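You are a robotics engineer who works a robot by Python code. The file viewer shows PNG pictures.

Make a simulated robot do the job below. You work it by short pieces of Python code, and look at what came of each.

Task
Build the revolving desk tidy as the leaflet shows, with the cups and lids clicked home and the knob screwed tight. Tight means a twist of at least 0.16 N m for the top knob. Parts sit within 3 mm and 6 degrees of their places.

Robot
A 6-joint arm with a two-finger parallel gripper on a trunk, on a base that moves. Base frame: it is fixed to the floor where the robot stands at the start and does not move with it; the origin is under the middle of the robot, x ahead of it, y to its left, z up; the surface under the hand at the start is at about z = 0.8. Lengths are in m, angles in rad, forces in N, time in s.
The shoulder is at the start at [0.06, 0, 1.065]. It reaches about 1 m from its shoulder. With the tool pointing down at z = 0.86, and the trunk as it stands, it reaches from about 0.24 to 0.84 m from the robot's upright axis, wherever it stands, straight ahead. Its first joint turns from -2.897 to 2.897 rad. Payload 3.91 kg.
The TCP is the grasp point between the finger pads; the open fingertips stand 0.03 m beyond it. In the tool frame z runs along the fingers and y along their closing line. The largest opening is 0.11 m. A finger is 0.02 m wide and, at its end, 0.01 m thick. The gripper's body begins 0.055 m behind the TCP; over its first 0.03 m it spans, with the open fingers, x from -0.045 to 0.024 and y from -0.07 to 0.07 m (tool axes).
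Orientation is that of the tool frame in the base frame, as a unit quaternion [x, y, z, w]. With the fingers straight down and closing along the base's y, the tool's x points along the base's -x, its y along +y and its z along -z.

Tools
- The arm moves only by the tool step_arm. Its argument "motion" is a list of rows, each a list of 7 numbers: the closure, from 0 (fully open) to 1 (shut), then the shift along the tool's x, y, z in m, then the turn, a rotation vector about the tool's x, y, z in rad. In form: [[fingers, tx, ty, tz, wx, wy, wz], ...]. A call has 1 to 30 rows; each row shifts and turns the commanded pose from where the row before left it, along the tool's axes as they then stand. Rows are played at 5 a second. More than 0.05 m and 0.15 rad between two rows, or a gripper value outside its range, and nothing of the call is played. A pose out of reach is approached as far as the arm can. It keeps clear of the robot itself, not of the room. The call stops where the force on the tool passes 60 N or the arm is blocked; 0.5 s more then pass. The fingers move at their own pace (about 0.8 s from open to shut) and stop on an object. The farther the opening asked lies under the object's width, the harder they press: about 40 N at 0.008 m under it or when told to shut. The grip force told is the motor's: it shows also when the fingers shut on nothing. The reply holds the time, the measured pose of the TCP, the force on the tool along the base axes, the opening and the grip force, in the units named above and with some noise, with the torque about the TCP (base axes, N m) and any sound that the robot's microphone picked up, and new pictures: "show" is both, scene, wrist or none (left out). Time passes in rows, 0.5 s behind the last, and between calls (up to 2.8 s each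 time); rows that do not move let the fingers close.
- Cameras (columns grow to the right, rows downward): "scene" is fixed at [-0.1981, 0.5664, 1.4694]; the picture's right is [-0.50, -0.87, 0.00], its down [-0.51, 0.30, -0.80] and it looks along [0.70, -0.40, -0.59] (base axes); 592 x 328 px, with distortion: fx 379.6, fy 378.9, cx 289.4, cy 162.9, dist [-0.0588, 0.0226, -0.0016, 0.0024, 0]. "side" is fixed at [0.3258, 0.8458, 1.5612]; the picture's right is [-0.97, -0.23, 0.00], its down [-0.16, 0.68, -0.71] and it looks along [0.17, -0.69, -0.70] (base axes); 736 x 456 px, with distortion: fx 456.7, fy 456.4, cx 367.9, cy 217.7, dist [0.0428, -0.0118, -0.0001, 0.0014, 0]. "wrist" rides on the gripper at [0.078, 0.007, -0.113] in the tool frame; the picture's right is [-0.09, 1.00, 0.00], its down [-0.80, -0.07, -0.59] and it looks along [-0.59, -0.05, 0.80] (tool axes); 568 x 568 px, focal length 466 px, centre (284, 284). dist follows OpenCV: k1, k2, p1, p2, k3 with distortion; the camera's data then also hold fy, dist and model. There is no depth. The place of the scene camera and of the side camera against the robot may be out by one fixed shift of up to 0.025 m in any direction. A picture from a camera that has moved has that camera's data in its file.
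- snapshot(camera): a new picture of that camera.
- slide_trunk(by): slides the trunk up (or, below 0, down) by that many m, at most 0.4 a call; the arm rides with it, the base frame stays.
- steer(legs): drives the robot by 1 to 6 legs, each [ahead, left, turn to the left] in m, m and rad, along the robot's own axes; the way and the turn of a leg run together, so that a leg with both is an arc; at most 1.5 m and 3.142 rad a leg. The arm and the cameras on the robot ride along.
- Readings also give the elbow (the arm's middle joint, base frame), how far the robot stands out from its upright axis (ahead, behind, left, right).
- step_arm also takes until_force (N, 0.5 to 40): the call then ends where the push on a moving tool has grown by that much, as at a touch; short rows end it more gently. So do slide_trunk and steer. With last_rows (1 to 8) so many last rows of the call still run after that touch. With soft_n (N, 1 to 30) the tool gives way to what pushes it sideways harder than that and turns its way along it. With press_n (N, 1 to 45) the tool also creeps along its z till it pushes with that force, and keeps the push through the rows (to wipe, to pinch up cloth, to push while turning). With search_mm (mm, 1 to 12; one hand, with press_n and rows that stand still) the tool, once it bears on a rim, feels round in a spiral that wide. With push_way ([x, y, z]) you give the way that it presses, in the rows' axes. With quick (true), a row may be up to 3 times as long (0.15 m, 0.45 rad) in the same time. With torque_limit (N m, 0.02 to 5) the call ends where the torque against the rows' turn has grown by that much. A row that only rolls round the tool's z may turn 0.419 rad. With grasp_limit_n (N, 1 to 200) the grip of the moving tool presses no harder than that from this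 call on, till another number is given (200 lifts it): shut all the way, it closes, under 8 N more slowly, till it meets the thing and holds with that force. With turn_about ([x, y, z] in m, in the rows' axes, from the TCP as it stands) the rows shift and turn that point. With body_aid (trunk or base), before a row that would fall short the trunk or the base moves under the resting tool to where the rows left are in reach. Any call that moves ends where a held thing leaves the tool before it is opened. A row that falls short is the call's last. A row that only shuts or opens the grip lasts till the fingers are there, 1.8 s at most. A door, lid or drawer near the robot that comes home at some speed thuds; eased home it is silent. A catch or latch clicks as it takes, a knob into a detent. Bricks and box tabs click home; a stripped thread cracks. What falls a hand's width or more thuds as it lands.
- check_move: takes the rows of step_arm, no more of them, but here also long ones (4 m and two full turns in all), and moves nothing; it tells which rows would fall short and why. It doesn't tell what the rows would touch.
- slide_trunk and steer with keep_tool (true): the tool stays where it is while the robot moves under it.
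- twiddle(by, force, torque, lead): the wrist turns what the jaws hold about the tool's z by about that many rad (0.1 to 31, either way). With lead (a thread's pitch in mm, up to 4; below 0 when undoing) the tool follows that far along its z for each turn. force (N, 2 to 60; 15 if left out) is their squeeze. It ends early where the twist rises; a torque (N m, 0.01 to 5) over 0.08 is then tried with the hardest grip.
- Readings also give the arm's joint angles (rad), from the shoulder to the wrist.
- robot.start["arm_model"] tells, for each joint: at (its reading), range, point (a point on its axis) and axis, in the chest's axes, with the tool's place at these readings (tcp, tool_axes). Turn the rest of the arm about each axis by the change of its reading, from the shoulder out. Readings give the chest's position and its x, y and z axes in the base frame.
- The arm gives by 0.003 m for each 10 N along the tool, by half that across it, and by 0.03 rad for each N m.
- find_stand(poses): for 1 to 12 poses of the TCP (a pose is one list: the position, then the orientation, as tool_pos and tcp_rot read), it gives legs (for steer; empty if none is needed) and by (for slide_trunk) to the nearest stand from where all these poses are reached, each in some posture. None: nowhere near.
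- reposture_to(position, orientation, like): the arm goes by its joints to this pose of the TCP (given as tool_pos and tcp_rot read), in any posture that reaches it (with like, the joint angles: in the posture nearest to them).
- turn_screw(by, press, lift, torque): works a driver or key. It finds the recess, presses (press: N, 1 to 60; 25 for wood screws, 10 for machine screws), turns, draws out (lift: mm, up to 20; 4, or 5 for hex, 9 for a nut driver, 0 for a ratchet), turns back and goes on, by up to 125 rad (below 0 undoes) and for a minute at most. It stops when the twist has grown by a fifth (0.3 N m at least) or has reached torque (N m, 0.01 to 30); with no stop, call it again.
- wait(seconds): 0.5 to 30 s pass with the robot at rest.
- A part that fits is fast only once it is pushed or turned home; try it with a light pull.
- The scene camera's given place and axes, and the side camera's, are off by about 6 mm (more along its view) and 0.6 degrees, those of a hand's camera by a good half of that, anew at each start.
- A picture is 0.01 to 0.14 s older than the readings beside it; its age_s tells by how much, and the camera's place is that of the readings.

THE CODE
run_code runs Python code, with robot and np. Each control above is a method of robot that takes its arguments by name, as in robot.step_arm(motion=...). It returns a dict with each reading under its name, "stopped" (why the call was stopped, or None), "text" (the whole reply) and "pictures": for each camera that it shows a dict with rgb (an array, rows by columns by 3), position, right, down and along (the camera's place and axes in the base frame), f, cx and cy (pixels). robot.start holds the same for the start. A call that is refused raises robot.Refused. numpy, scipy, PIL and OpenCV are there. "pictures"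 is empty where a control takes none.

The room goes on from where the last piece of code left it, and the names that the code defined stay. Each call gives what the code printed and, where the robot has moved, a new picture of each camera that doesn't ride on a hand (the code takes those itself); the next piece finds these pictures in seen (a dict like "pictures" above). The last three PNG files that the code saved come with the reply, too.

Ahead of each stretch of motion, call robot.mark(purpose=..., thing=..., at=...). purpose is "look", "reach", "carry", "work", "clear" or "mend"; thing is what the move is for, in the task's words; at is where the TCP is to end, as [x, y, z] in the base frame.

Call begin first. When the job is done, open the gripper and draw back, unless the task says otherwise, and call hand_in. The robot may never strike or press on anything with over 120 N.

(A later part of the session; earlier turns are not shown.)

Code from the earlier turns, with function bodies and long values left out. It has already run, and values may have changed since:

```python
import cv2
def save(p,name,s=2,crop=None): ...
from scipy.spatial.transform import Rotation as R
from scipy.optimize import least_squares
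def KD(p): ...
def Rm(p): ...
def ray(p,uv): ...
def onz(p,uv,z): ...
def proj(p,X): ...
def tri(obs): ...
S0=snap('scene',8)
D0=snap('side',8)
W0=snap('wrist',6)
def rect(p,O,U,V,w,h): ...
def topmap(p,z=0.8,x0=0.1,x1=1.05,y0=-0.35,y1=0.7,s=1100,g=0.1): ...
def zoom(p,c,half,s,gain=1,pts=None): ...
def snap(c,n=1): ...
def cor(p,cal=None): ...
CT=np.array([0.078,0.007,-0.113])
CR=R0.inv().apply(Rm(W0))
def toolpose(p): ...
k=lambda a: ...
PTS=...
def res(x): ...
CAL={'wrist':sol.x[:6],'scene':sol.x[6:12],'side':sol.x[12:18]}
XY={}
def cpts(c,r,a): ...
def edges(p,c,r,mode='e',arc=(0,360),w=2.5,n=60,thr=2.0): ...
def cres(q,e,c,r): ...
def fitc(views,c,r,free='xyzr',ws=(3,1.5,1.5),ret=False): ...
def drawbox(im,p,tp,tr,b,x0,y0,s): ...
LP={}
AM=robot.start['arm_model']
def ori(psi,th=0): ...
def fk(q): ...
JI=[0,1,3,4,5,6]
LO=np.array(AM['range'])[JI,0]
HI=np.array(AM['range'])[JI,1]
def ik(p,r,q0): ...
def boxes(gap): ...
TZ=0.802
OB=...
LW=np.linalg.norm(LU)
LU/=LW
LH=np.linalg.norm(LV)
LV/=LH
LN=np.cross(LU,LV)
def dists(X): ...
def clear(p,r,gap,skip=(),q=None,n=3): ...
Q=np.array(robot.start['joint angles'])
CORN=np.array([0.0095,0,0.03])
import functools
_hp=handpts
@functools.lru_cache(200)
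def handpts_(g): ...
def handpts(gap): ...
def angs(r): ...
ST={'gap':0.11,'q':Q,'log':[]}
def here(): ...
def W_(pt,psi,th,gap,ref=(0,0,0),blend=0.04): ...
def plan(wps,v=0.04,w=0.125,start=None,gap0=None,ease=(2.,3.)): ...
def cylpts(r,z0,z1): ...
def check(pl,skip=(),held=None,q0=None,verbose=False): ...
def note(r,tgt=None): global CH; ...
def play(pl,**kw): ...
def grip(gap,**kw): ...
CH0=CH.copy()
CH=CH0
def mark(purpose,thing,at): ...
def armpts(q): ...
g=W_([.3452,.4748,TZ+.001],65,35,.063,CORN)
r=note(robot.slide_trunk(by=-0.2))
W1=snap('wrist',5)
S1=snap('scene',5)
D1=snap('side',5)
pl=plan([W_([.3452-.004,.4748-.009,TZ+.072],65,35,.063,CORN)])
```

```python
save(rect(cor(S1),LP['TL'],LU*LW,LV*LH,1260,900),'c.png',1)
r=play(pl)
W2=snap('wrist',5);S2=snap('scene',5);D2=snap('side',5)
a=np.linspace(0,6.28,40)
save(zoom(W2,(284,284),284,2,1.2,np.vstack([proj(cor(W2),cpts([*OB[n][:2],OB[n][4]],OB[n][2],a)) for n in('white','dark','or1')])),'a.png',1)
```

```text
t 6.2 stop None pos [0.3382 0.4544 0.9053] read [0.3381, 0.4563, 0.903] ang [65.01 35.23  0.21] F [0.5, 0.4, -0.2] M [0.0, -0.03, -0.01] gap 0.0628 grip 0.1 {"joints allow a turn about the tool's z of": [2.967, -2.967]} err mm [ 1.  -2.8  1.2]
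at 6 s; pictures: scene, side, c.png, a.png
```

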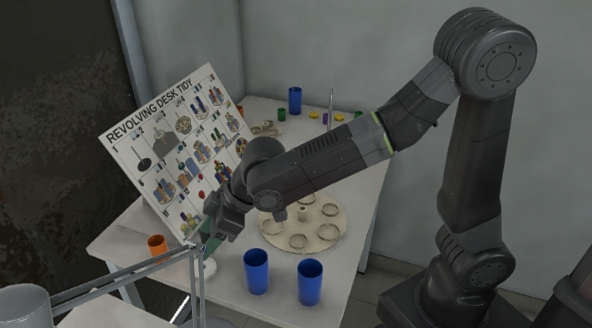

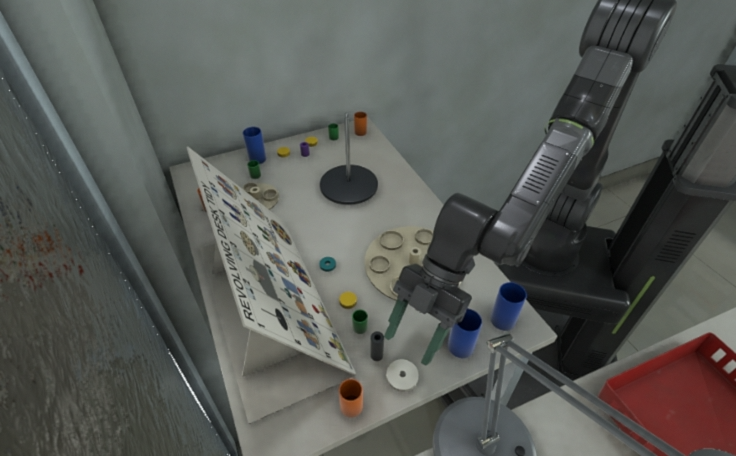

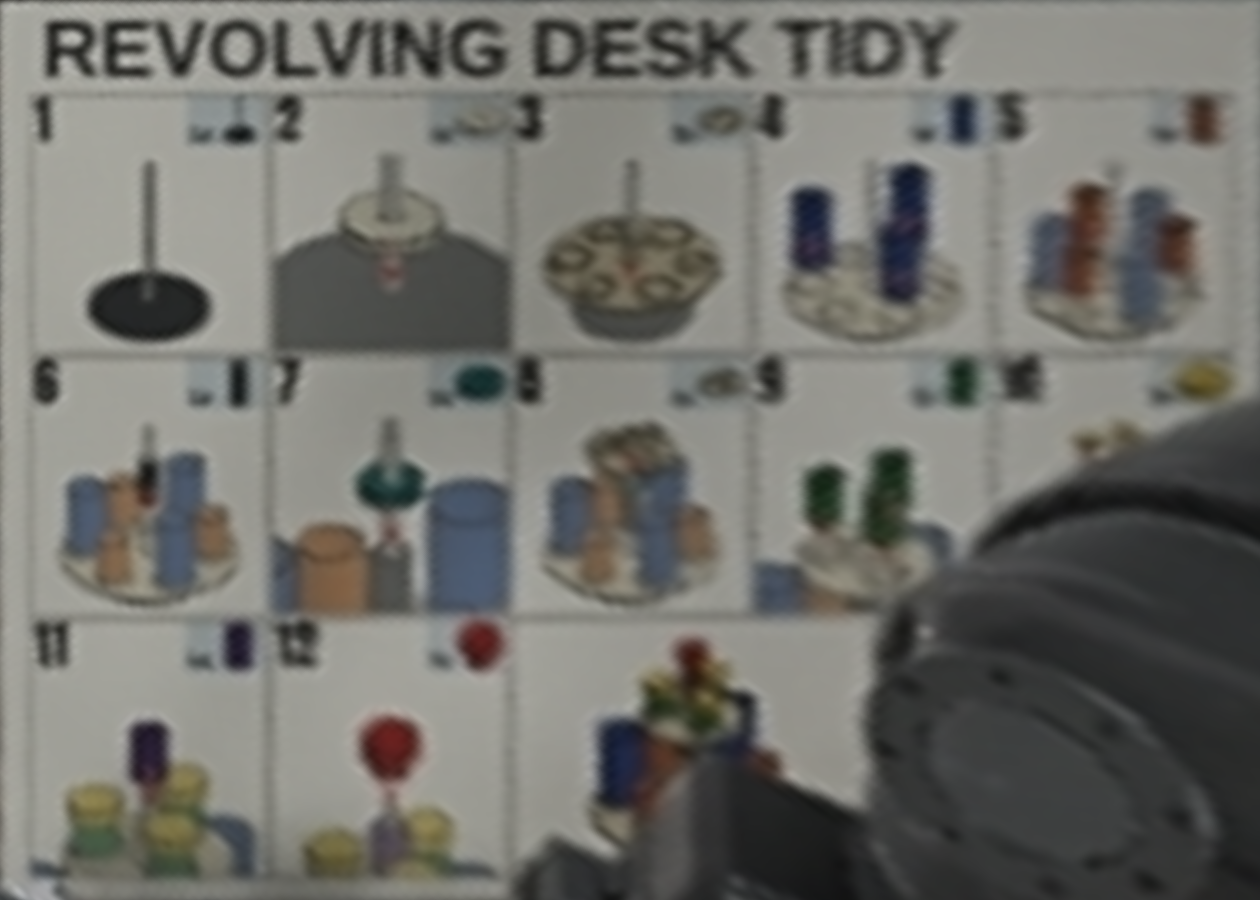

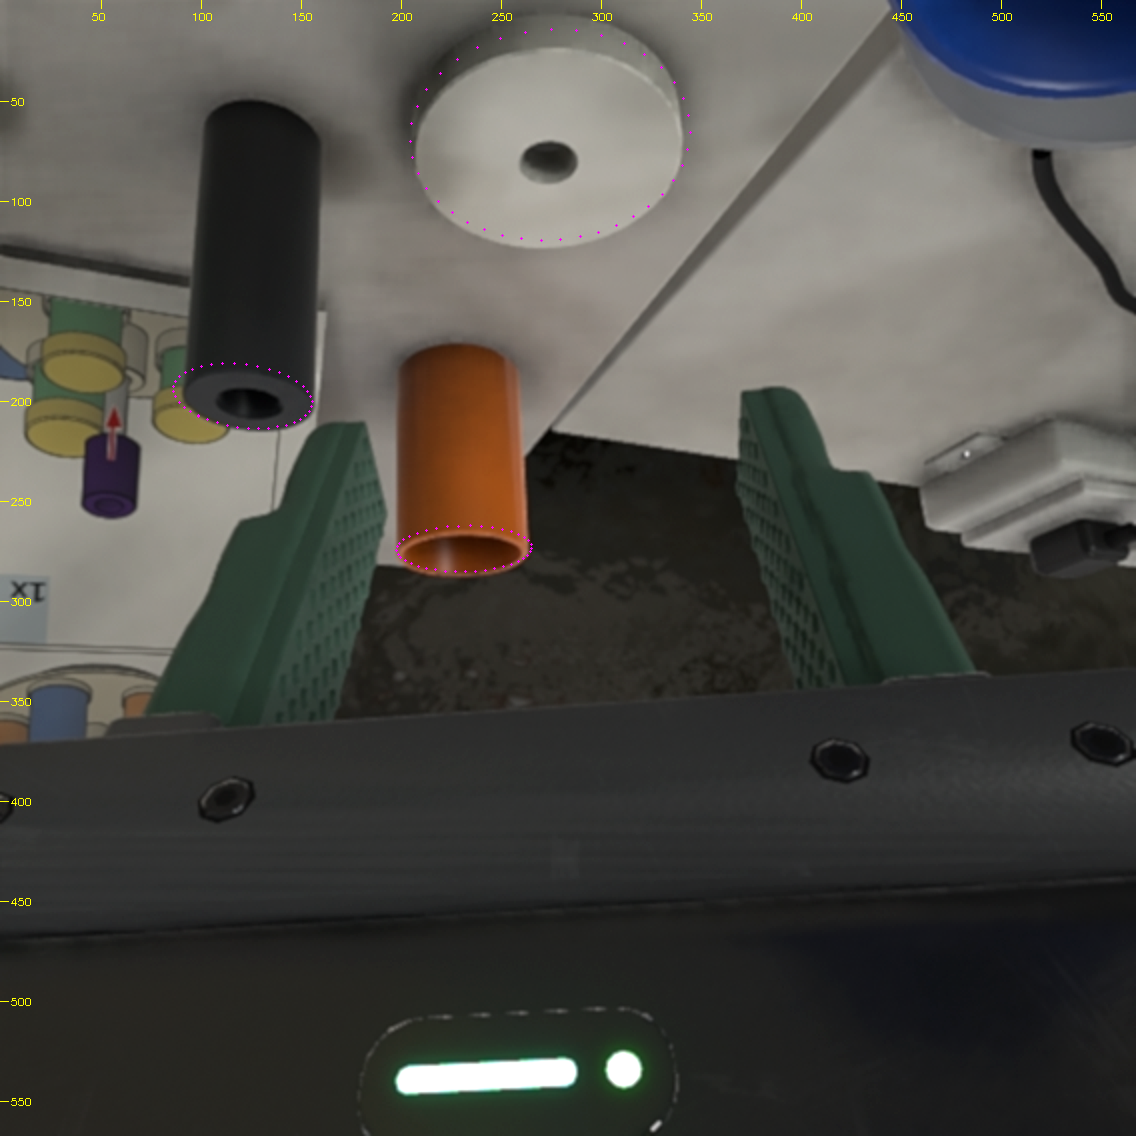

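```python
for l in ST['log']:
    CH=np.array(l[5]);a,b,_,_=fk(l[4]);print(l[0],l[2],a,np.round(angs(R.from_quat(l[1])),2),np.round(angs(R.from_quat(l[3])),2),np.round(angs(b),2))
CIR={}
def addc(name,views,c,r,free='xyr',ws=(3,1.5,1.5),axis=None,sep=True):
    o=CIR.setdefault(name,{'x':np.r_[c,r].astype(float),'E':[],'axis':axis or name})
    for v in views:
        try:
            x=fitc([v],c,r,free,ws);o['E']+=fitc.E;print(name,v[0]['cam'],x)
        except Exception as e:print(name,'fail',e)
def at(p,uv,z):return onz(cor(p),uv,z)
addc('white',[(W0,'-'),(D0,'-',(100,260))],[.3452,.4747,.811],.0276)
addc('white',[(W1,'-')],at(W1,(875/1.6,196/1.6),.811),.0274,ws=(4,2,1.5))
addc('white',[(W2,'-')],at(W2,(274,80.5),.811),.0274,ws=(4,2,1.5))
addc('whiteh',[(W0,'+')],[.3455,.4749,.811],.0058,axis='white')
addc('whiteh',[(W1,'+')],at(W1,(875/1.6,196/1.6),.811),.0058);addc('whiteh',[(W2,'+')],at(W2,(274,80.5),.811),.0058)
addc('hub',[(W0,'-')],[.3665,.2177,.8432],.0116);addc('hub',[(W1,'-')],at(W1,(35/1.6,373/1.6),.8432),.0116)
addc('hubh',[(W0,'+')],[.3665,.2177,.8432],.0057,axis='hub');addc('hubh',[(W1,'+')],at(W1,(35/1.6,373/1.6),.8432),.0057)
addc('darkh',[(W0,'+')],[.397,.4466,.8642],.0056,axis='dark');addc('darkh',[(W2,'+')],at(W2,(124,201),.8642),.0056)
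addc('green',[(W0,(-.3,.6,-.3))],[.4408,.3982,.8425],.0135);addc('green',[(W1,(0,1,0))],at(W1,(624/1.6,515/1.6),.8425),.0135)
addc('orange',[(W0,(1,0,0))],[.418,.5467,.8605],.0172);addc('orange',[(W2,(1,0,0))],at(W2,(231.5,276),.8605),.0172)
addc('s0',[(W0,'r'),(S0,'r'),(D0,'r')],[.3768,.2919,.8178],.0258,ws=(1.5,1));addc('s0',[(W1,'r')],at(W1,(302/1.6,340/1.6),.8178),.0258,ws=(4,2,1.5))
addc('s4',[(W0,'r'),(S0,'r'),(D0,'r')],[.3072,.2638,.8178],.021,ws=(1.5,1));addc('s4',[(W1,'r')],at(W1,(152/1.6,129/1.6),.8178),.021,ws=(4,2,1.5))
addc('s1',[(W0,'r'),(S0,'r'),(D0,'r')],[.4355,.2459,.8178],.021,ws=(1.5,1))
addc('s2',[(W0,'r'),(S0,'r'),(D0,'r')],[.425,.1718,.8178],.0258,ws=(1.5,1))
save(np.hstack([zoom(W2,(180,235),35,8,1.8),zoom(W2,(375,218),35,8,2.2)]),'a.png',1)
save(np.hstack([zoom(w,(284,284),284,1.3,1.2,np.vstack([e for o in CIR.values() for p,e in o['E'] if p is w])) for w in(W1,W2)]),'b.png',1)
```

```text
[0.3448, 0.3475, 0.9224] [0.3441 0.347  0.9238] [0.3439 0.3456 0.9232] [-0.    0.11 -0.11] [-0.06  0.14 -0.19] [0.01 0.04 0.09]
[0.3381, 0.4563, 0.903] [0.3382 0.4544 0.9053] [0.3363 0.4545 0.9059] [64.98 35.02  0.19] [65.01 35.23  0.21] [65.11 35.17  0.28]
white wrist (array([0.3452, 0.4747, 0.811 , 0.0276]), 0.11, 60)
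white side (array([0.3446, 0.4757, 0.811 , 0.0277]), 0.1, 60)
white wrist (array([0.345 , 0.4753, 0.811 , 0.0272]), 0.1, 35)
white wrist (array([0.3472, 0.4774, 0.811 , 0.0274]), 0.18, 56)
whiteh wrist (array([0.3455, 0.4748, 0.811 , 0.0058]), 0.1, 60)
whiteh wrist (array([0.3453, 0.4755, 0.811 , 0.0059]), 0.01, 60)
whiteh wrist (array([0.3475, 0.4779, 0.811 , 0.006 ]), 0.1, 60)
hub wrist (array([0.3665, 0.2177, 0.8432, 0.0116]), 0.11, 60)
hub wrist (array([0.3655, 0.2219, 0.8432, 0.0117]), 0.19, 46)
hubh wrist (array([0.3668, 0.2173, 0.8432, 0.0057]), 0.1, 60)
hubh wrist (array([0.3659, 0.2216, 0.8432, 0.0059]), 0.1, 60)
darkh wrist (array([0.3971, 0.4466, 0.8642, 0.0056]), 0.1, 60)
darkh wrist (array([0.3976, 0.4485, 0.8642, 0.0059]), 0.1, 60)
green wrist (array([0.4394, 0.3981, 0.8425, 0.0119]), 0.1, 39)
green wrist (array([0.4383, 0.3997, 0.8425, 0.0127]), 0.1, 60)
orange wrist (array([0.4181, 0.5464, 0.8605, 0.0167]), 0.1, 60)
orange wrist (array([0.4205, 0.5494, 0.8605, 0.0165]), 0.29, 57)
s0 wrist (array([0.3767, 0.2919, 0.8178, 0.0257]), 0.02, 60)
s0 scene (array([0.376 , 0.2916, 0.8178, 0.0265]), 0.28, 57)
s0 side (array([0.3759, 0.2922, 0.8178, 0.0261]), 0.12, 57)
s0 wrist (array([0.3755, 0.2951, 0.8178, 0.0253]), 0.09, 60)
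s4 wrist (array([0.3074, 0.2639, 0.8178, 0.0209]), 0.01, 41)
s4 scene (array([0.3063, 0.2635, 0.8178, 0.0213]), 0.19, 50)
s4 side (array([0.3061, 0.2641, 0.8178, 0.0212]), 0.12, 60)
s4 wrist (array([0.3075, 0.2678, 0.8178, 0.0205]), 0.2, 60)
s1 wrist (array([0.4357, 0.2457, 0.8178, 0.0209]), 0.02, 60)
s1 scene (array([0.4357, 0.2448, 0.8178, 0.0212]), 0.1, 51)
s1 side (array([0.4352, 0.2457, 0.8178, 0.0211]), 0.1, 60)
s2 wrist (array([0.4254, 0.1714, 0.8178, 0.0258]), 0.1, 60)
s2 scene (array([0.4251, 0.1701, 0.8178, 0.0261]), 0.17, 58)
s2 side (array([0.4242, 0.1711, 0.8178, 0.0261]), 0.14, 55)
at 6 s; pictures: a.png, b.png
```

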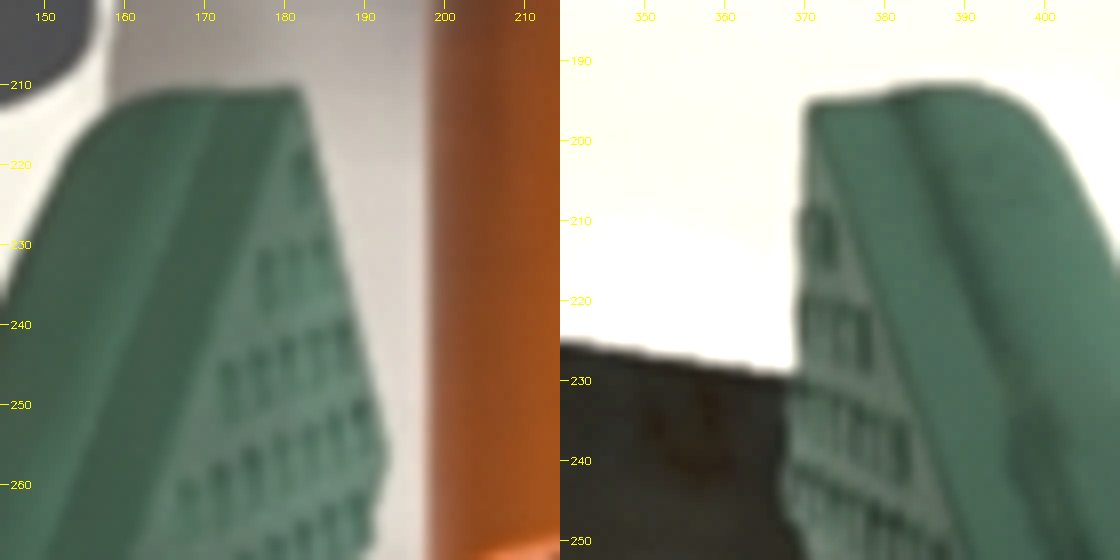

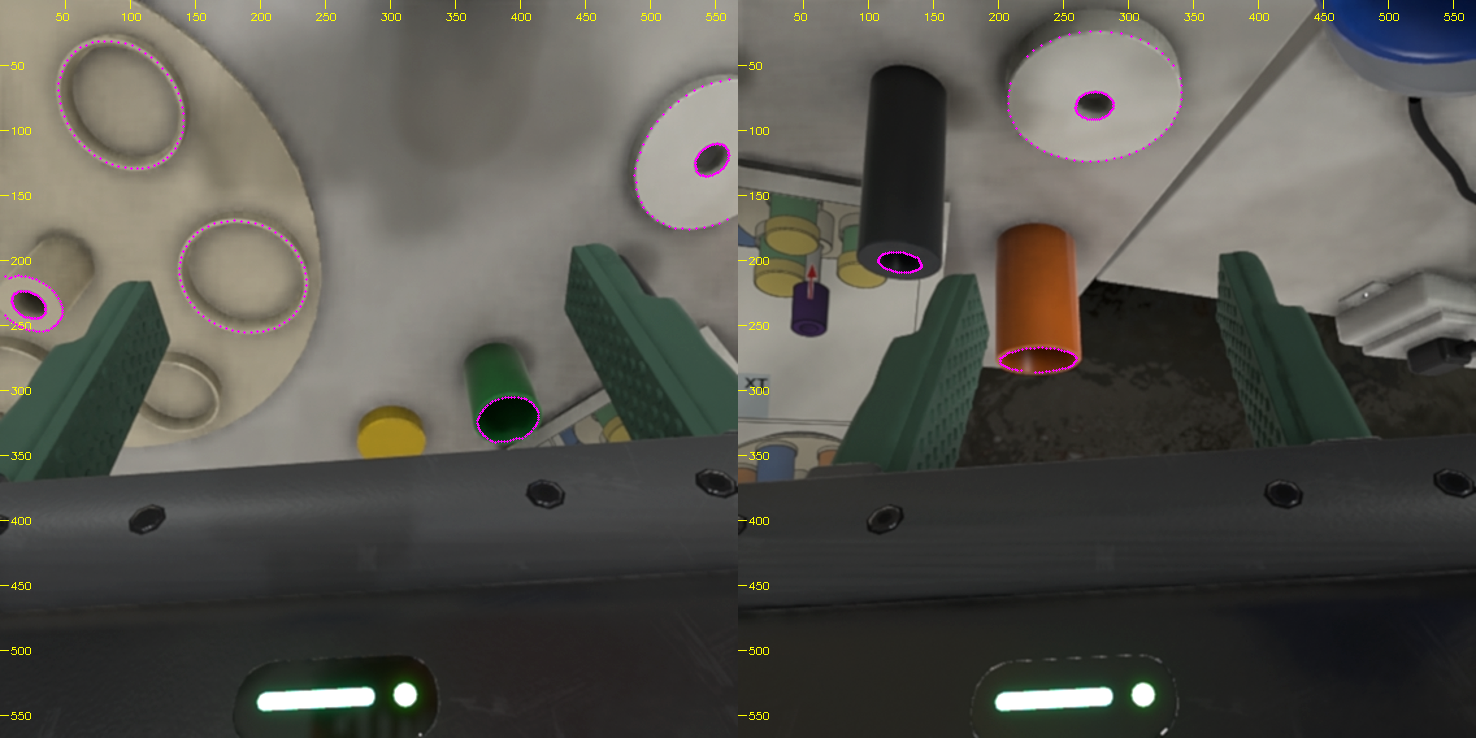

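```python
def cor(p,cal=None,dv=None):
    c=(cal or CAL)[p['cam']];q=dict(p);M=Rm(p)
    u,_,vt=np.linalg.svd(M);M=u@vt
    d=p.get('dv',np.zeros(6)) if dv is None else dv
    q['position']=np.array(p['position'])+c[:3]@M+d[:3]
    M2=R.from_rotvec(c[3:6]+d[3:]).as_matrix()@M
    q['right'],q['down'],q['along']=M2
    if len(c)>6:
        q['f']=p['f']*(1+c[6])
        if 'fy' in p:q['fy']=p['fy']*(1+c[6])
    del q['cam']
    return q
FING=[((1,-0.055),(115.2,215.8)),((-1,-0.055),(130.8,261.5)),((1,0.055),(440.2,189.6)),((-1,0.055),(434.3,238.3)),((1,-.0315),(182.2,210.2)),((-1,-.0315),(193.3,256.6)),((1,.0315),(370.1,195.1)),((-1,.0315),(367.0,243.3))]
TOOLCAM={'position':CT,'right':CR[0],'down':CR[1],'along':CR[2],'f':466.5,'cx':284.,'cy':284.,'cam':'wrist'}
def ba(WV,sf=0.004):
    names=list(CIR);axes=sorted({o['axis'] for o in CIR.values()})
    c0=[np.r_[CAL[c],0][:7] for c in('wrist','scene','side')]
    x0=np.r_[np.concatenate(c0),.0092,0,np.concatenate([w.get('dv',np.zeros(6)) for w in WV]),np.concatenate([[o['x'][:2] for o in CIR.values() if o['axis']==a][0] for a in axes]),np.concatenate([CIR[n]['x'][2:] for n in names])]
    i0=23+6*len(WV);i1=i0+2*len(axes)
    def f(x):
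        cal={'wrist':x[:7],'scene':x[7:14],'side':x[14:21]};dv={id(w):x[23+6*i:29+6*i] for i,w in enumerate(WV)};cache={}
        def C(p):
            if id(p) not in cache:cache[id(p)]=cor(p,cal,dv.get(id(p)))
            return cache[id(p)]
        o=[]
        for j,n in enumerate(names):
            a=axes.index(CIR[n]['axis']);c=np.r_[x[i0+2*a:i0+2*a+2],x[i1+2*j]]
            for p,e in CIR[n]['E']:
                rr=cres(C(p),e[::3],c,x[i1+2*j+1]);rr=rr-.5*rr.mean();o.append(rr/.3*np.sqrt(5/len(rr)))
        for n,ob in PTS.items():
            ob2=[(C(p),np.array(uv)) for p,uv in ob];X,_=tri(ob2)
            for p,uv in ob2:o.append((proj(p,X)-uv)/0.45)
        w=C(TOOLCAM);o.append(((proj(w,[[a*x[21],b+np.sign(b)*x[22],.03] for (a,b),_ in FING])-[u for _,u in FING])/.8).ravel())
        tp,tr=toolpose(W0);tp=tp+dv[id(W0)][:3]
        o+=[(proj(C(D0),tp+tr.apply([0,0.063,0.029]))-(422.8,235.3))/1.2,(proj(C(S0),tp+tr.apply([0.009,-0.055,0.03]))-(280.5,131))/1.2,(proj(C(S0),tp+tr.apply([0.009,0.055,0.03]))-(223.6,148.3))/1.2]
        o+=[x[:3]/.003,x[3:6]/.005,[x[6]/sf,x[22]/.0003]]
        for j in(7,14):o+=[x[j:j+3]/.014,x[j+3:j+6]/.009,[x[j+6]/sf]]
        for d in dv.values():o+=[d[:3]/.0006,d[3:]/.0012]
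        return np.concatenate(o)
    s=least_squares(f,x0,x_scale=1e-3,loss='soft_l1',f_scale=2,max_nfev=15);x=s.x
    sd=np.sqrt(np.diag(np.linalg.inv(s.jac.T@s.jac)))
    CAL.update({'wrist':x[:7],'scene':x[7:14],'side':x[14:21]});print('cost',s.cost,CAL,'sd wrist',sd[:7],'finger',x[21:23])
    for i,w in enumerate(WV):w['dv']=x[23+6*i:29+6*i];print('dv',w['dv'])
    for j,n in enumerate(names):
        a=axes.index(CIR[n]['axis']);CIR[n]['x']=np.r_[x[i0+2*a:i0+2*a+2],x[i1+2*j:i1+2*j+2]];print(n,CIR[n]['x'],'sdz',round(sd[i1+2*j],4))
    for n,ob in PTS.items():
        XY[n],e=tri([(cor(p),np.array(uv)) for p,uv in ob]);print(n,XY[n],np.abs(e).max())
import time;t=time.time();ba([W0,W1,W2]);print(time.time()-t)
c=CIR['white']['x'];print('white bottom',fitc([(W2,'e',(-60,60))],np.r_[c[:2],c[2]-.008],c[3],'z'))
c=CIR['darkh']['x'];x=fitc([(W2,'e')],c[:3],.0118,'r');print('dark',x,fitc([(W2,'+',(-60,60))],np.r_[c[:2],c[2]-.062],x[0][3],'z',ws=(5,2,1.5)))
```

```text
cost 70.75398895261743 {'wrist': array([ 0.0006, -0.0019, -0.0027,  0.0022, -0.0084, -0.0043,  0.0013]), 'scene': array([-0.01  ,  0.0026,  0.0077,  0.0043, -0.0012, -0.0089, -0.0005]), 'side': array([ 0.0068,  0.0072, -0.0119,  0.0057,  0.0019,  0.0023,  0.0005])} sd wrist [0.0005 0.0004 0.0009 0.0024 0.003  0.0017 0.0033] finger [0.0095 0.0004]
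dv [ 0.0004  0.0005 -0.0004  0.0008 -0.0004 -0.0011]
dv [ 0.0003 -0.0002  0.0011  0.0002 -0.      0.0004]
dv [-0.0007 -0.0002 -0.0005 -0.0007 -0.0004 -0.0001]
white [0.3466 0.4783 0.8089 0.0278] sdz 0.0012
whiteh [0.3466 0.4783 0.8095 0.006 ] sdz 0.0012
hub [0.3679 0.2189 0.8401 0.0119] sdz 0.0014
hubh [0.3679 0.2189 0.8407 0.0059] sdz 0.0014
darkh [0.3988 0.4497 0.8621 0.0059] sdz 0.0009
green [0.441  0.4007 0.8419 0.0126] sdz 0.0013
orange [0.4198 0.5501 0.8597 0.0169] sdz 0.001
s0 [0.3786 0.2938 0.8137 0.0261] sdz 0.0015
s4 [0.3086 0.2655 0.8133 0.0211] sdz 0.0016
s1 [0.438  0.2472 0.8141 0.0211] sdz 0.0018
s2 [0.4276 0.1722 0.8135 0.0261] sdz 0.0021
teal [0.5474 0.2685 0.8084] 0.3
hub [0.3686 0.2189 0.8385] 1.0
lid [0.4807 0.3489 0.8091] 0.3
white [0.3466 0.4784 0.8095] 0.2
dark [0.3985 0.4495 0.8628] 0.2
green [0.4419 0.401  0.8405] 0.3
orange [0.4187 0.5495 0.8604] 0.5
shub [0.7826 0.1047 0.8268] 0.1
blue3 [ 0.8434 -0.0446  0.8862] 0.1
or3 [ 0.6042 -0.2394  0.8526] 0.1
gr3 [ 0.6712 -0.192   0.8359] 0.4
blue1 [0.2535 0.3956 0.8878] 0.1
blue2 [0.1794 0.319  0.8882] 0.3
post [0.5716 0.0037 1.0111] 0.4
7.718243837356567
white bottom (array([0.3466, 0.4783, 0.8009, 0.0278]), 0.1, 53)
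dark (array([0.3988, 0.4497, 0.8621, 0.0115]), 0.41, 56) (array([0.3988, 0.4497, 0.8006, 0.0115]), 0.1, 60)
at 6 s; pictures: none, as the robot has not moved
```

```python
W3=snap('wrist',3);print(toolpose(W3)[0],toolpose(W2)[0])
W3['dv']=W2['dv']
for w in(W2,W3):print(fitc([(w,'-')],CIR['white']['x'][:3],.028,'xyz'),fitc([(w,'+')],CIR['darkh']['x'][:3],.006,'xyz'))
TZ=.8006
OB={'white':[.3467,.4785,.028,TZ,.809],'dark':[.3988,.4497,.012,TZ,.8625],'green1':[.4415,.401,.015,TZ,.8415],'or1':[.4195,.550,.019,TZ,.86],'lid1':[.4807,.3489,.0175,TZ,.81],'teal':[.5474,.2685,.018,TZ,.809],
'tray':[.368,.2189,.108,TZ,.815],'hub':[.368,.2189,.012,TZ,.841],'blue1':[.2535,.3956,.0235,TZ,.89],'blue2':[.1794,.319,.0235,TZ,.89],'blue3':[.842,-.044,.0235,TZ,.89],
'base':[.571,.003,.075,TZ,.812],'post':[.571,.003,.005,TZ,1.014],'stray':[.781,.1046,.056,TZ,.815],'shub':[.781,.1046,.012,TZ,.83],'or3':[.602,-.238,.019,TZ,.86],'green3':[.669,-.191,.015,TZ,.841],'lamp':[.22,.518,.03,.7,1.035]}
for n in LP:LP[n]=LP[n]+[.002,.003,0]
def herev(w):
    p,r=toolpose(w);return p+w.get('dv',np.zeros(6))[:3],r
g=W_([.3467,.4785,TZ+.0012],65,35,.063,CORN+[0,-.0008,0])
pl=plan([W_([.3467,.4785,TZ+.04],65,35,.063,CORN+[0,-.001,0],blend=.02),W_([.3467,.4785,TZ+.014],65,35,.063,CORN+[0,-.0008,0])],start=herev(W2),v=.015);check(pl,verbose=True)
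print(clear(g[:3],ori(65,35),.063,n=5))
```

```text
[0.3382 0.4544 0.9053] [0.3382 0.4544 0.9053]
(array([0.3469, 0.4789, 0.8083, 0.028 ]), 0.15, 58) (array([0.3992, 0.45  , 0.8619, 0.006 ]), 0.1, 60)
(array([0.3469, 0.4789, 0.8082, 0.028 ]), 0.11, 58) (array([0.3992, 0.45  , 0.8619, 0.006 ]), 0.1, 60)
0 [0.338  0.4562 0.9006] [-1.15  0.4   0.    1.67 -0.01  0.46  0.02] (0.0109, 'dark', 'fL')
1 [0.3393 0.4609 0.8905] [-1.15  0.42  0.    1.67 -0.01  0.44  0.03] (0.0055, 'dark', 'fL')
2 [0.3406 0.4659 0.8784] [-1.15  0.45  0.    1.67 -0.02  0.41  0.03] (0.0061, 'dark', 'fL')
3 [0.3415 0.4691 0.8657] [-1.15  0.48  0.    1.68 -0.02  0.38  0.04] (0.0051, 'dark', 'fL2')
4 [0.3419 0.4702 0.8543] [-1.15  0.5   0.    1.69 -0.03  0.35  0.04] (0.0028, 'dark', 'fL2')
5 [0.342  0.4703 0.8473] [-1.15  0.51  0.    1.7  -0.03  0.33  0.05] (0.0027, 'dark', 'fL2')
6 [0.342  0.4703 0.8446] [-1.15  0.51  0.    1.7  -0.03  0.32  0.05] (0.0027, 'dark', 'fL2')
rows 7 ikerr 0.0000 maxdq 0.03 min|q6| 0.32 qend [-1.15  0.51  0.    1.7  -0.03  0.32  0.05]
   [(0.0027, 'dark', 'fL2', 5), (0.0062, 'white', 'fL', 6), (0.0119, 'blue1', 'cam', 6), (0.014, 'table', 'fL', 6), (0.0408, 'lamp', 'rail', 4), (0.0412, 'leaflet', 'fL', 6)]
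[(0.0012, 'table', 'fL'), (0.0027, 'dark', 'fL2'), (0.0027, 'white', 'fL'), (0.0083, 'blue1', 'brk'), (0.0375, 'leaflet', 'fL')]
at 6 s; pictures: none, as the robot has not moved
```

```python
r=play(pl,until_force=4)
W3=snap('wrist',4)
print(fitc([(W3,'-')],CIR['white']['x'][:3],.028,'xyz',ws=(6,3,1.5)),fitc([(W3,'+')],CIR['whiteh']['x'][:3],.006,'xyz',ws=(6,3,1.5)))
def ov(w,names,s=2,g=1.3):
    return zoom(w,(284,284),284,s,g,np.vstack([proj(cor(w),cpts([*OB[n][:2],OB[n][4]],OB[n][2],np.linspace(0,6.28,50))) for n in names]))[:int(400*s)]
save(ov(W3,['white','or1']),'a.png',1)
```

```text
t 9.4 stop None pos [0.3412 0.4712 0.8453] read [0.3416, 0.4717, 0.844] ang [65.02 35.08 -0.17] F [-0.2, -0.4, 0.0] M [0.02, -0.02, 0.02] gap 0.0628 grip 0.1 {"joints allow a turn about the tool's z of": [2.967, -2.967]} err mm [-0.8  0.9  0.7]
(array([0.3464, 0.4804, 0.8092, 0.028 ]), 0.27, 53) (array([0.3457, 0.4784, 0.8108, 0.006 ]), 0.1, 60)
at 9 s; pictures: scene, side, a.png
```

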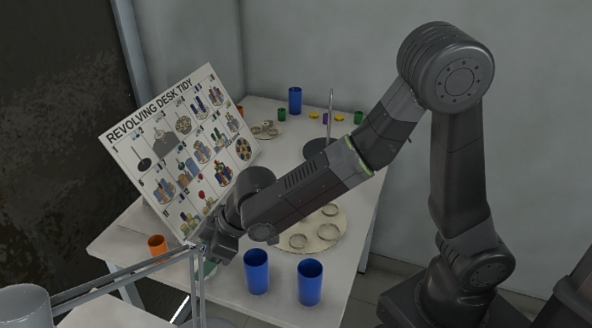

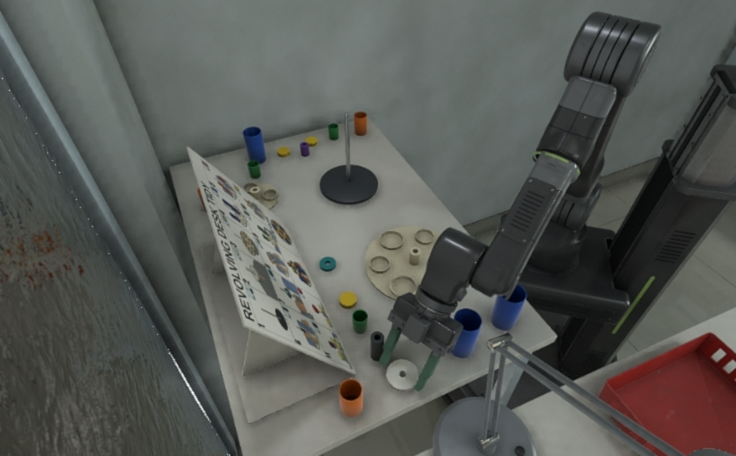

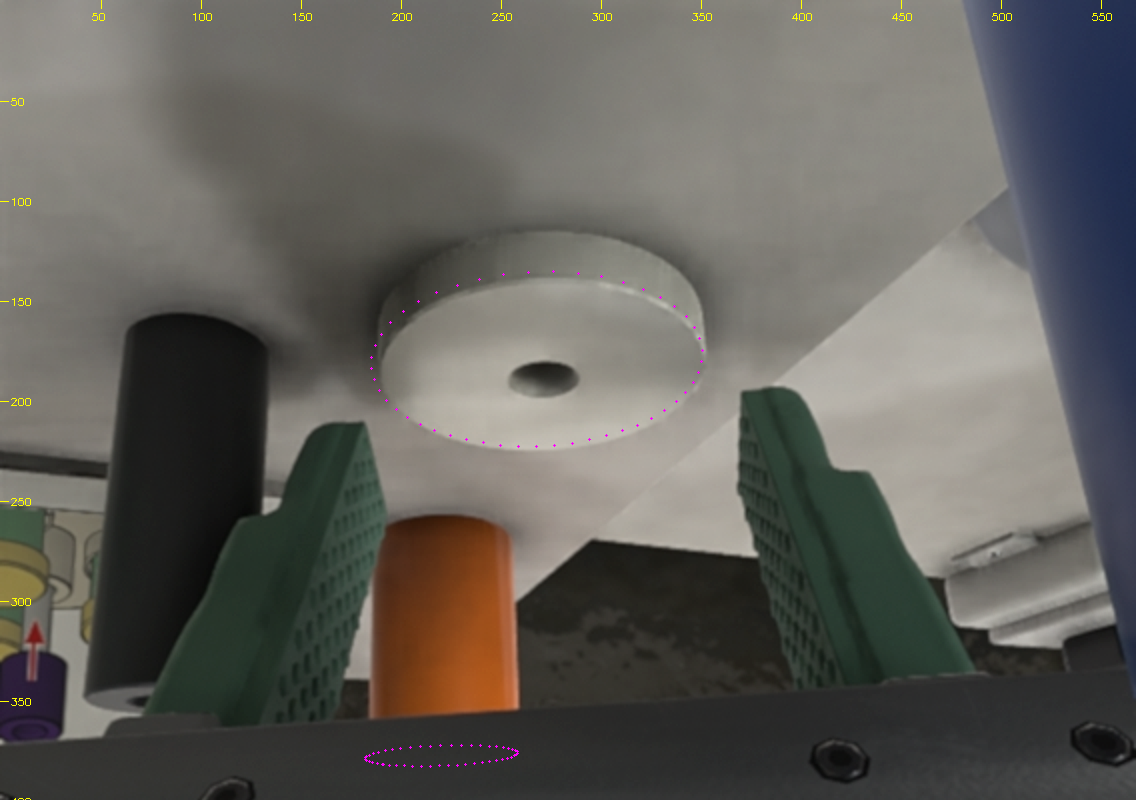

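```python
pl=plan([W_([.3457,.4788,.8025],65,35,.063,CORN)],v=.005)
r=play(pl,until_force=4)
r=grip(.044,grasp_limit_n=20)
W4=snap('wrist',4)
x=fitc([(W4,'-')],[.346,.479,.809],.0277,'xyz',ws=(6,3,1.5));print(x,fitc([(W4,'+')],[.346,.479,.809],.006,'xyz',ws=(6,3,1.5)))
p,rr=here();print(rr.inv().apply(x[0][:3]-p))
save(ov(W4,['white']),'a.png',1)
```

```text
t 10.7 stop None pos [0.3432 0.4713 0.8328] read [0.3419, 0.4716, 0.8308] ang [65.04 35.19  0.23] F [-0.1, 0.4, 1.9] M [-0.04, -0.04, -0.03] gap 0.0629 grip 0.0 {"joints allow a turn about the tool's z of": [2.967, -2.967]} err mm [1.5 1.  0.3]
t 11.9 stop None pos [0.3435 0.4701 0.8318] read [0.3418, 0.4712, 0.8306] ang [64.97 35.23 -0.06] F [0.9, 0.0, 2.6] M [0.05, 0.05, -0.06] gap 0.054 grip 18.3 {'mean force': [0.56, 0.43, 1.95], "joints allow a turn about the tool's z of": [2.967, -2.967]} 
(array([0.3488, 0.4812, 0.8092, 0.0277]), 0.08, 42) (array([0.3474, 0.4785, 0.8107, 0.006 ]), 0.1, 60)
[ 0.003  -0.0001  0.0256]
at 12 s; pictures: scene, side, a.png
```

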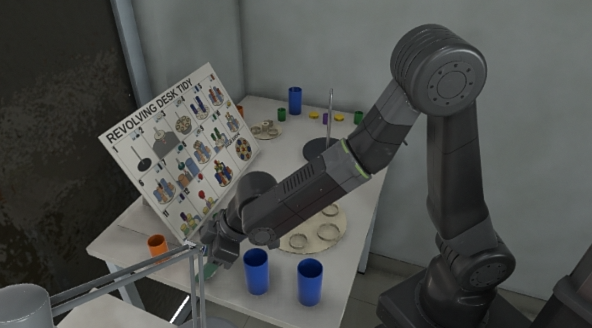

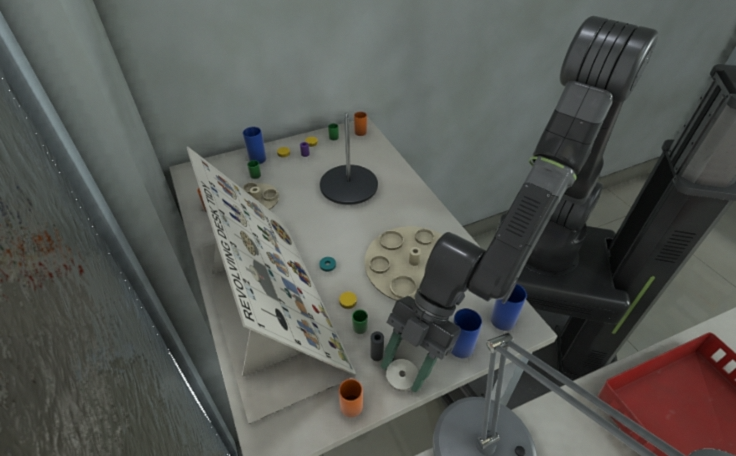

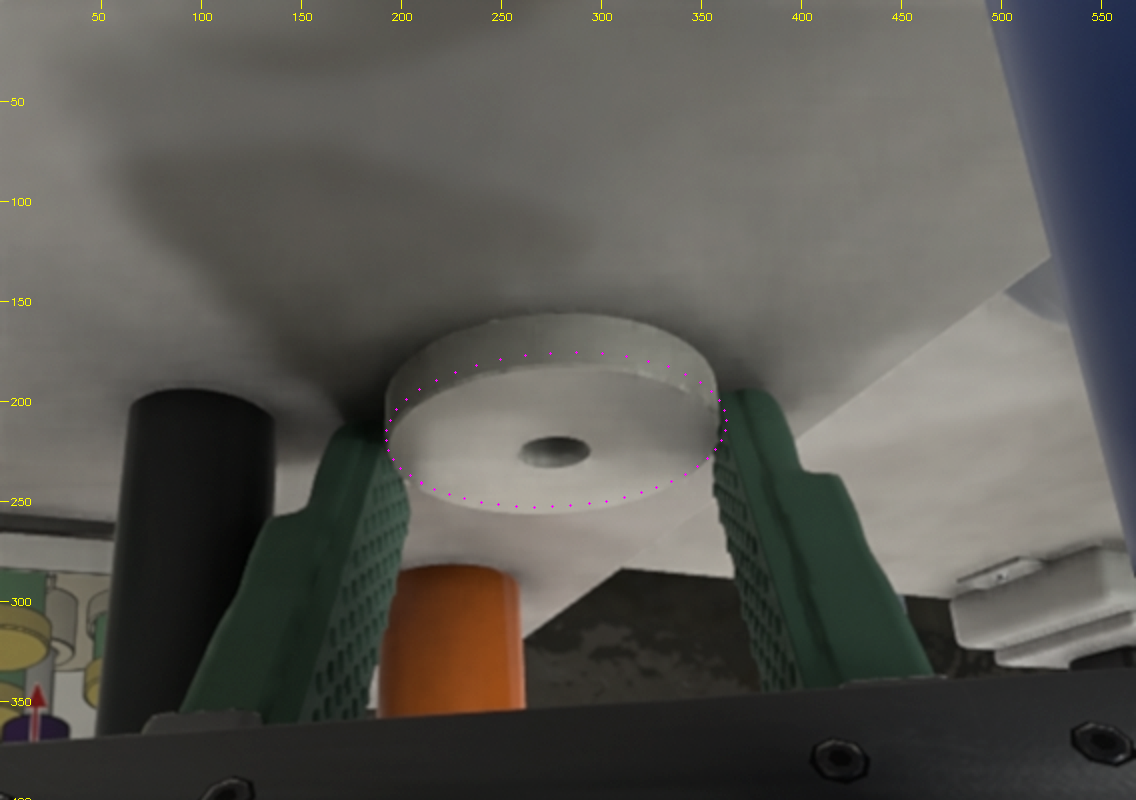

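```python
def heldcyl(ref,th,r,z0,z1,gap):return {'pts':np.array(ref)+ori(0,th).inv().apply(cylpts(r,z0,z1)),'gap':gap}
def dn(th):return ori(0,th).inv().apply([0,0,-1.])
REF=np.array([0.0035,0,0.025])+dn(35)*.008
del OB['white']
p,rr=here();b=p+rr.apply(REF);print(b)
pl=plan([W_(b+[0,0,.13],65,35,.044,REF,blend=.06),W_([.53,.07,1.046],28,35,.044,REF,blend=.05),W_([.571,.003,1.042],22,35,.044,REF)])
check(pl,held=heldcyl(REF,35,.028,0,.008,.054),skip=('table',))
print(robot.check_move(motion=pl['rows'])['text'])
mark('carry','white disc',W_([.571,.003,.812],22,35,.044,REF))
r=play(pl)
W5=snap('wrist',5);S5=snap('scene',8);D5=snap('side',8)
save(ov(W5,['post']),'a.png',1)
save(np.hstack([zoom(S5,(328,95),36,8,1.3),zoom(D5,(348,120),36,8,1.3)]),'b.png',1)
```

```text
[0.3485 0.4806 0.8014]
rows 19 ikerr 0.0000 maxdq 0.11 min|q6| 0.32 qend [-0.05  0.18  0.    1.37  0.22  1.02 -0.4 ]
   [(0.0057, 'dark', 'fL2', 0), (0.0128, 'blue1', 'cam', 0), (0.0192, 'dark', 'held', 0), (0.0284, 'post', 'held', 17), (0.0299, 'post', 'fL', 16), (0.0422, 'lamp', 'rail', 0)]
every row is in reach
t 16.7 stop None pos [0.5611 0.002  1.0759] read [0.5605, 0.0015, 1.0753] ang [22.04 34.5   0.1 ] F [0.1, -0.2, 0.2] M [0.01, -0.02, -0.05] gap 0.054 grip 18.5 {"joints allow a turn about the tool's z of": [3.316, -2.618]} err mm [0.7 3.3 3.5]
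at 17 s; pictures: scene, side, a.png, b.png
```

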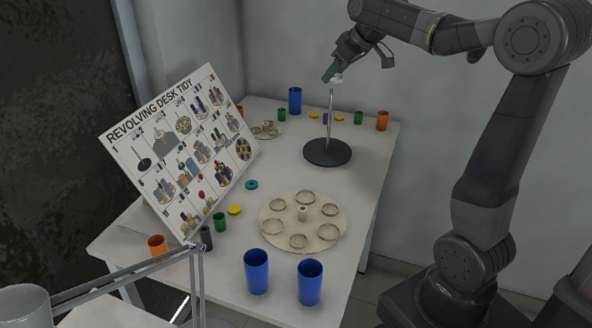

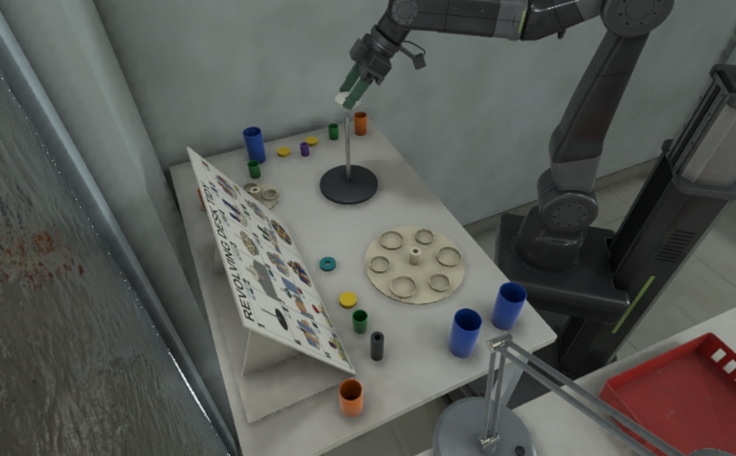

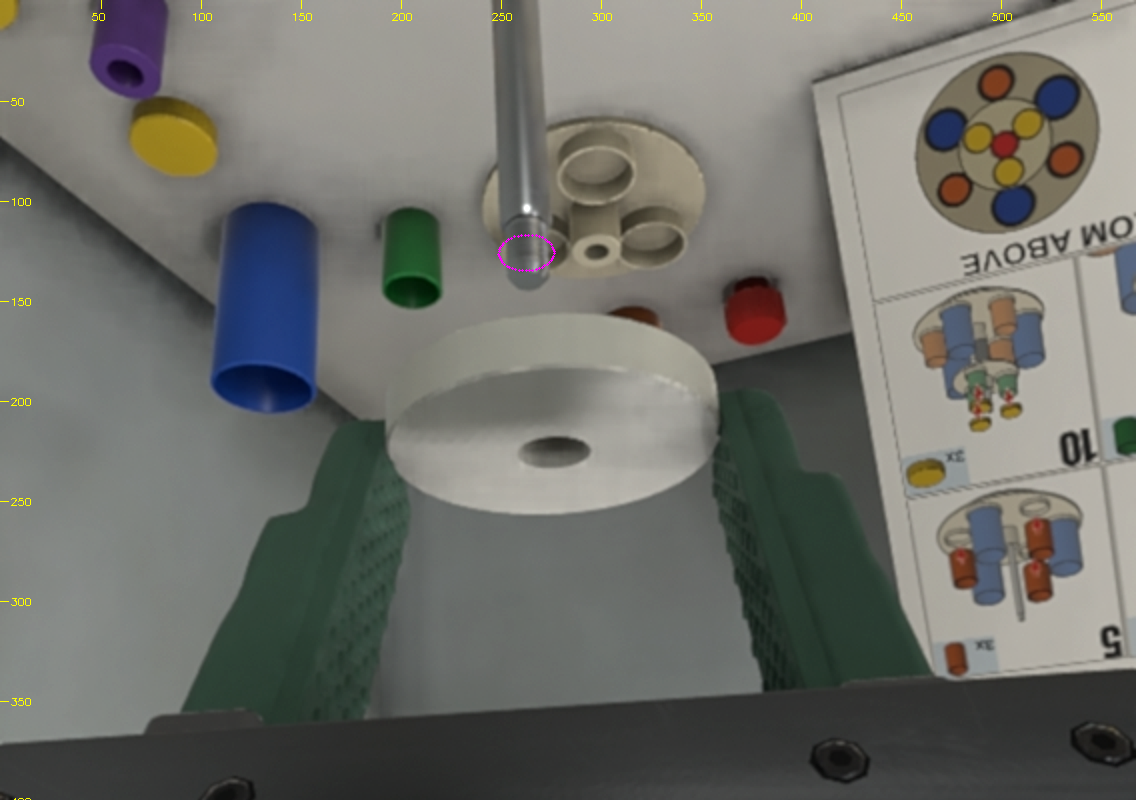

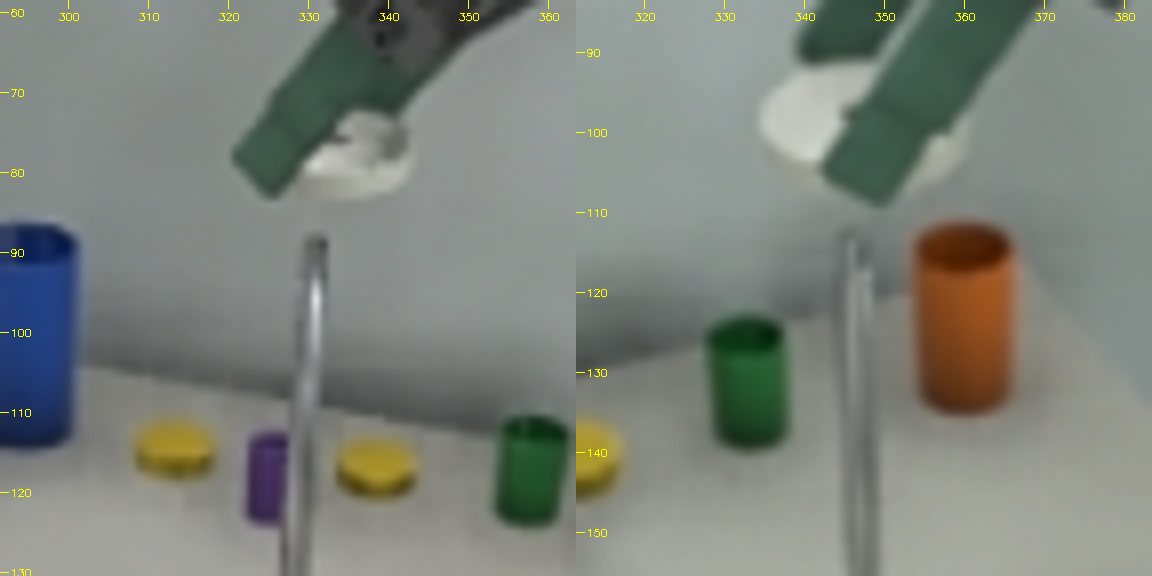

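```python
W6=snap('wrist',6);S6=snap('scene',10);D6=snap('side',10);print(toolpose(W6)[0],toolpose(W5)[0],angs(toolpose(W6)[1]))
print(cv2.phaseCorrelate(W5['rgb'][:300,420:].mean(2),W6['rgb'][:300,420:].mean(2)))
save(np.hstack([zoom(W6,(262,110),45,8,1.5),zoom(W6,(350,145),45,8,1.5)]),'a.png',1)
p,rr=here();a=np.linspace(0,6.28,40);b=p+rr.apply(REF);print('disc bottom',b)
P_=np.vstack([cpts(b,.028,a),cpts(b+[0,0,.008],.028,a),p+rr.apply([[s*.0095,y,.03] for s in(1,-1) for y in(.027,.037,-.027)]),[[.571,.003,z] for z in np.arange(.9,1.02,.008)]])
save(np.hstack([zoom(S6,(331,85),20,16,1.3,proj(cor(S6),P_)),zoom(D6,(347,108),20,16,1.3,proj(cor(D6),P_))]),'b.png',1)
save(rect(cor(W6),LP['TL']+LU*LW*.6,LU*LW*.42,LV*LH,640,1080),'c.png',1)
```

```text
[0.5611 0.002  1.0759] [0.5611 0.002  1.0759] (np.float64(22.042577646121536), np.float64(34.50083846085213), np.float64(0.09512592639421039))
((-0.002998079544127563, -0.006172716429318825), 1.0014284239810345)
disc bottom [0.5715 0.0063 1.0454]
at 17 s; pictures: a.png, b.png, c.png
```

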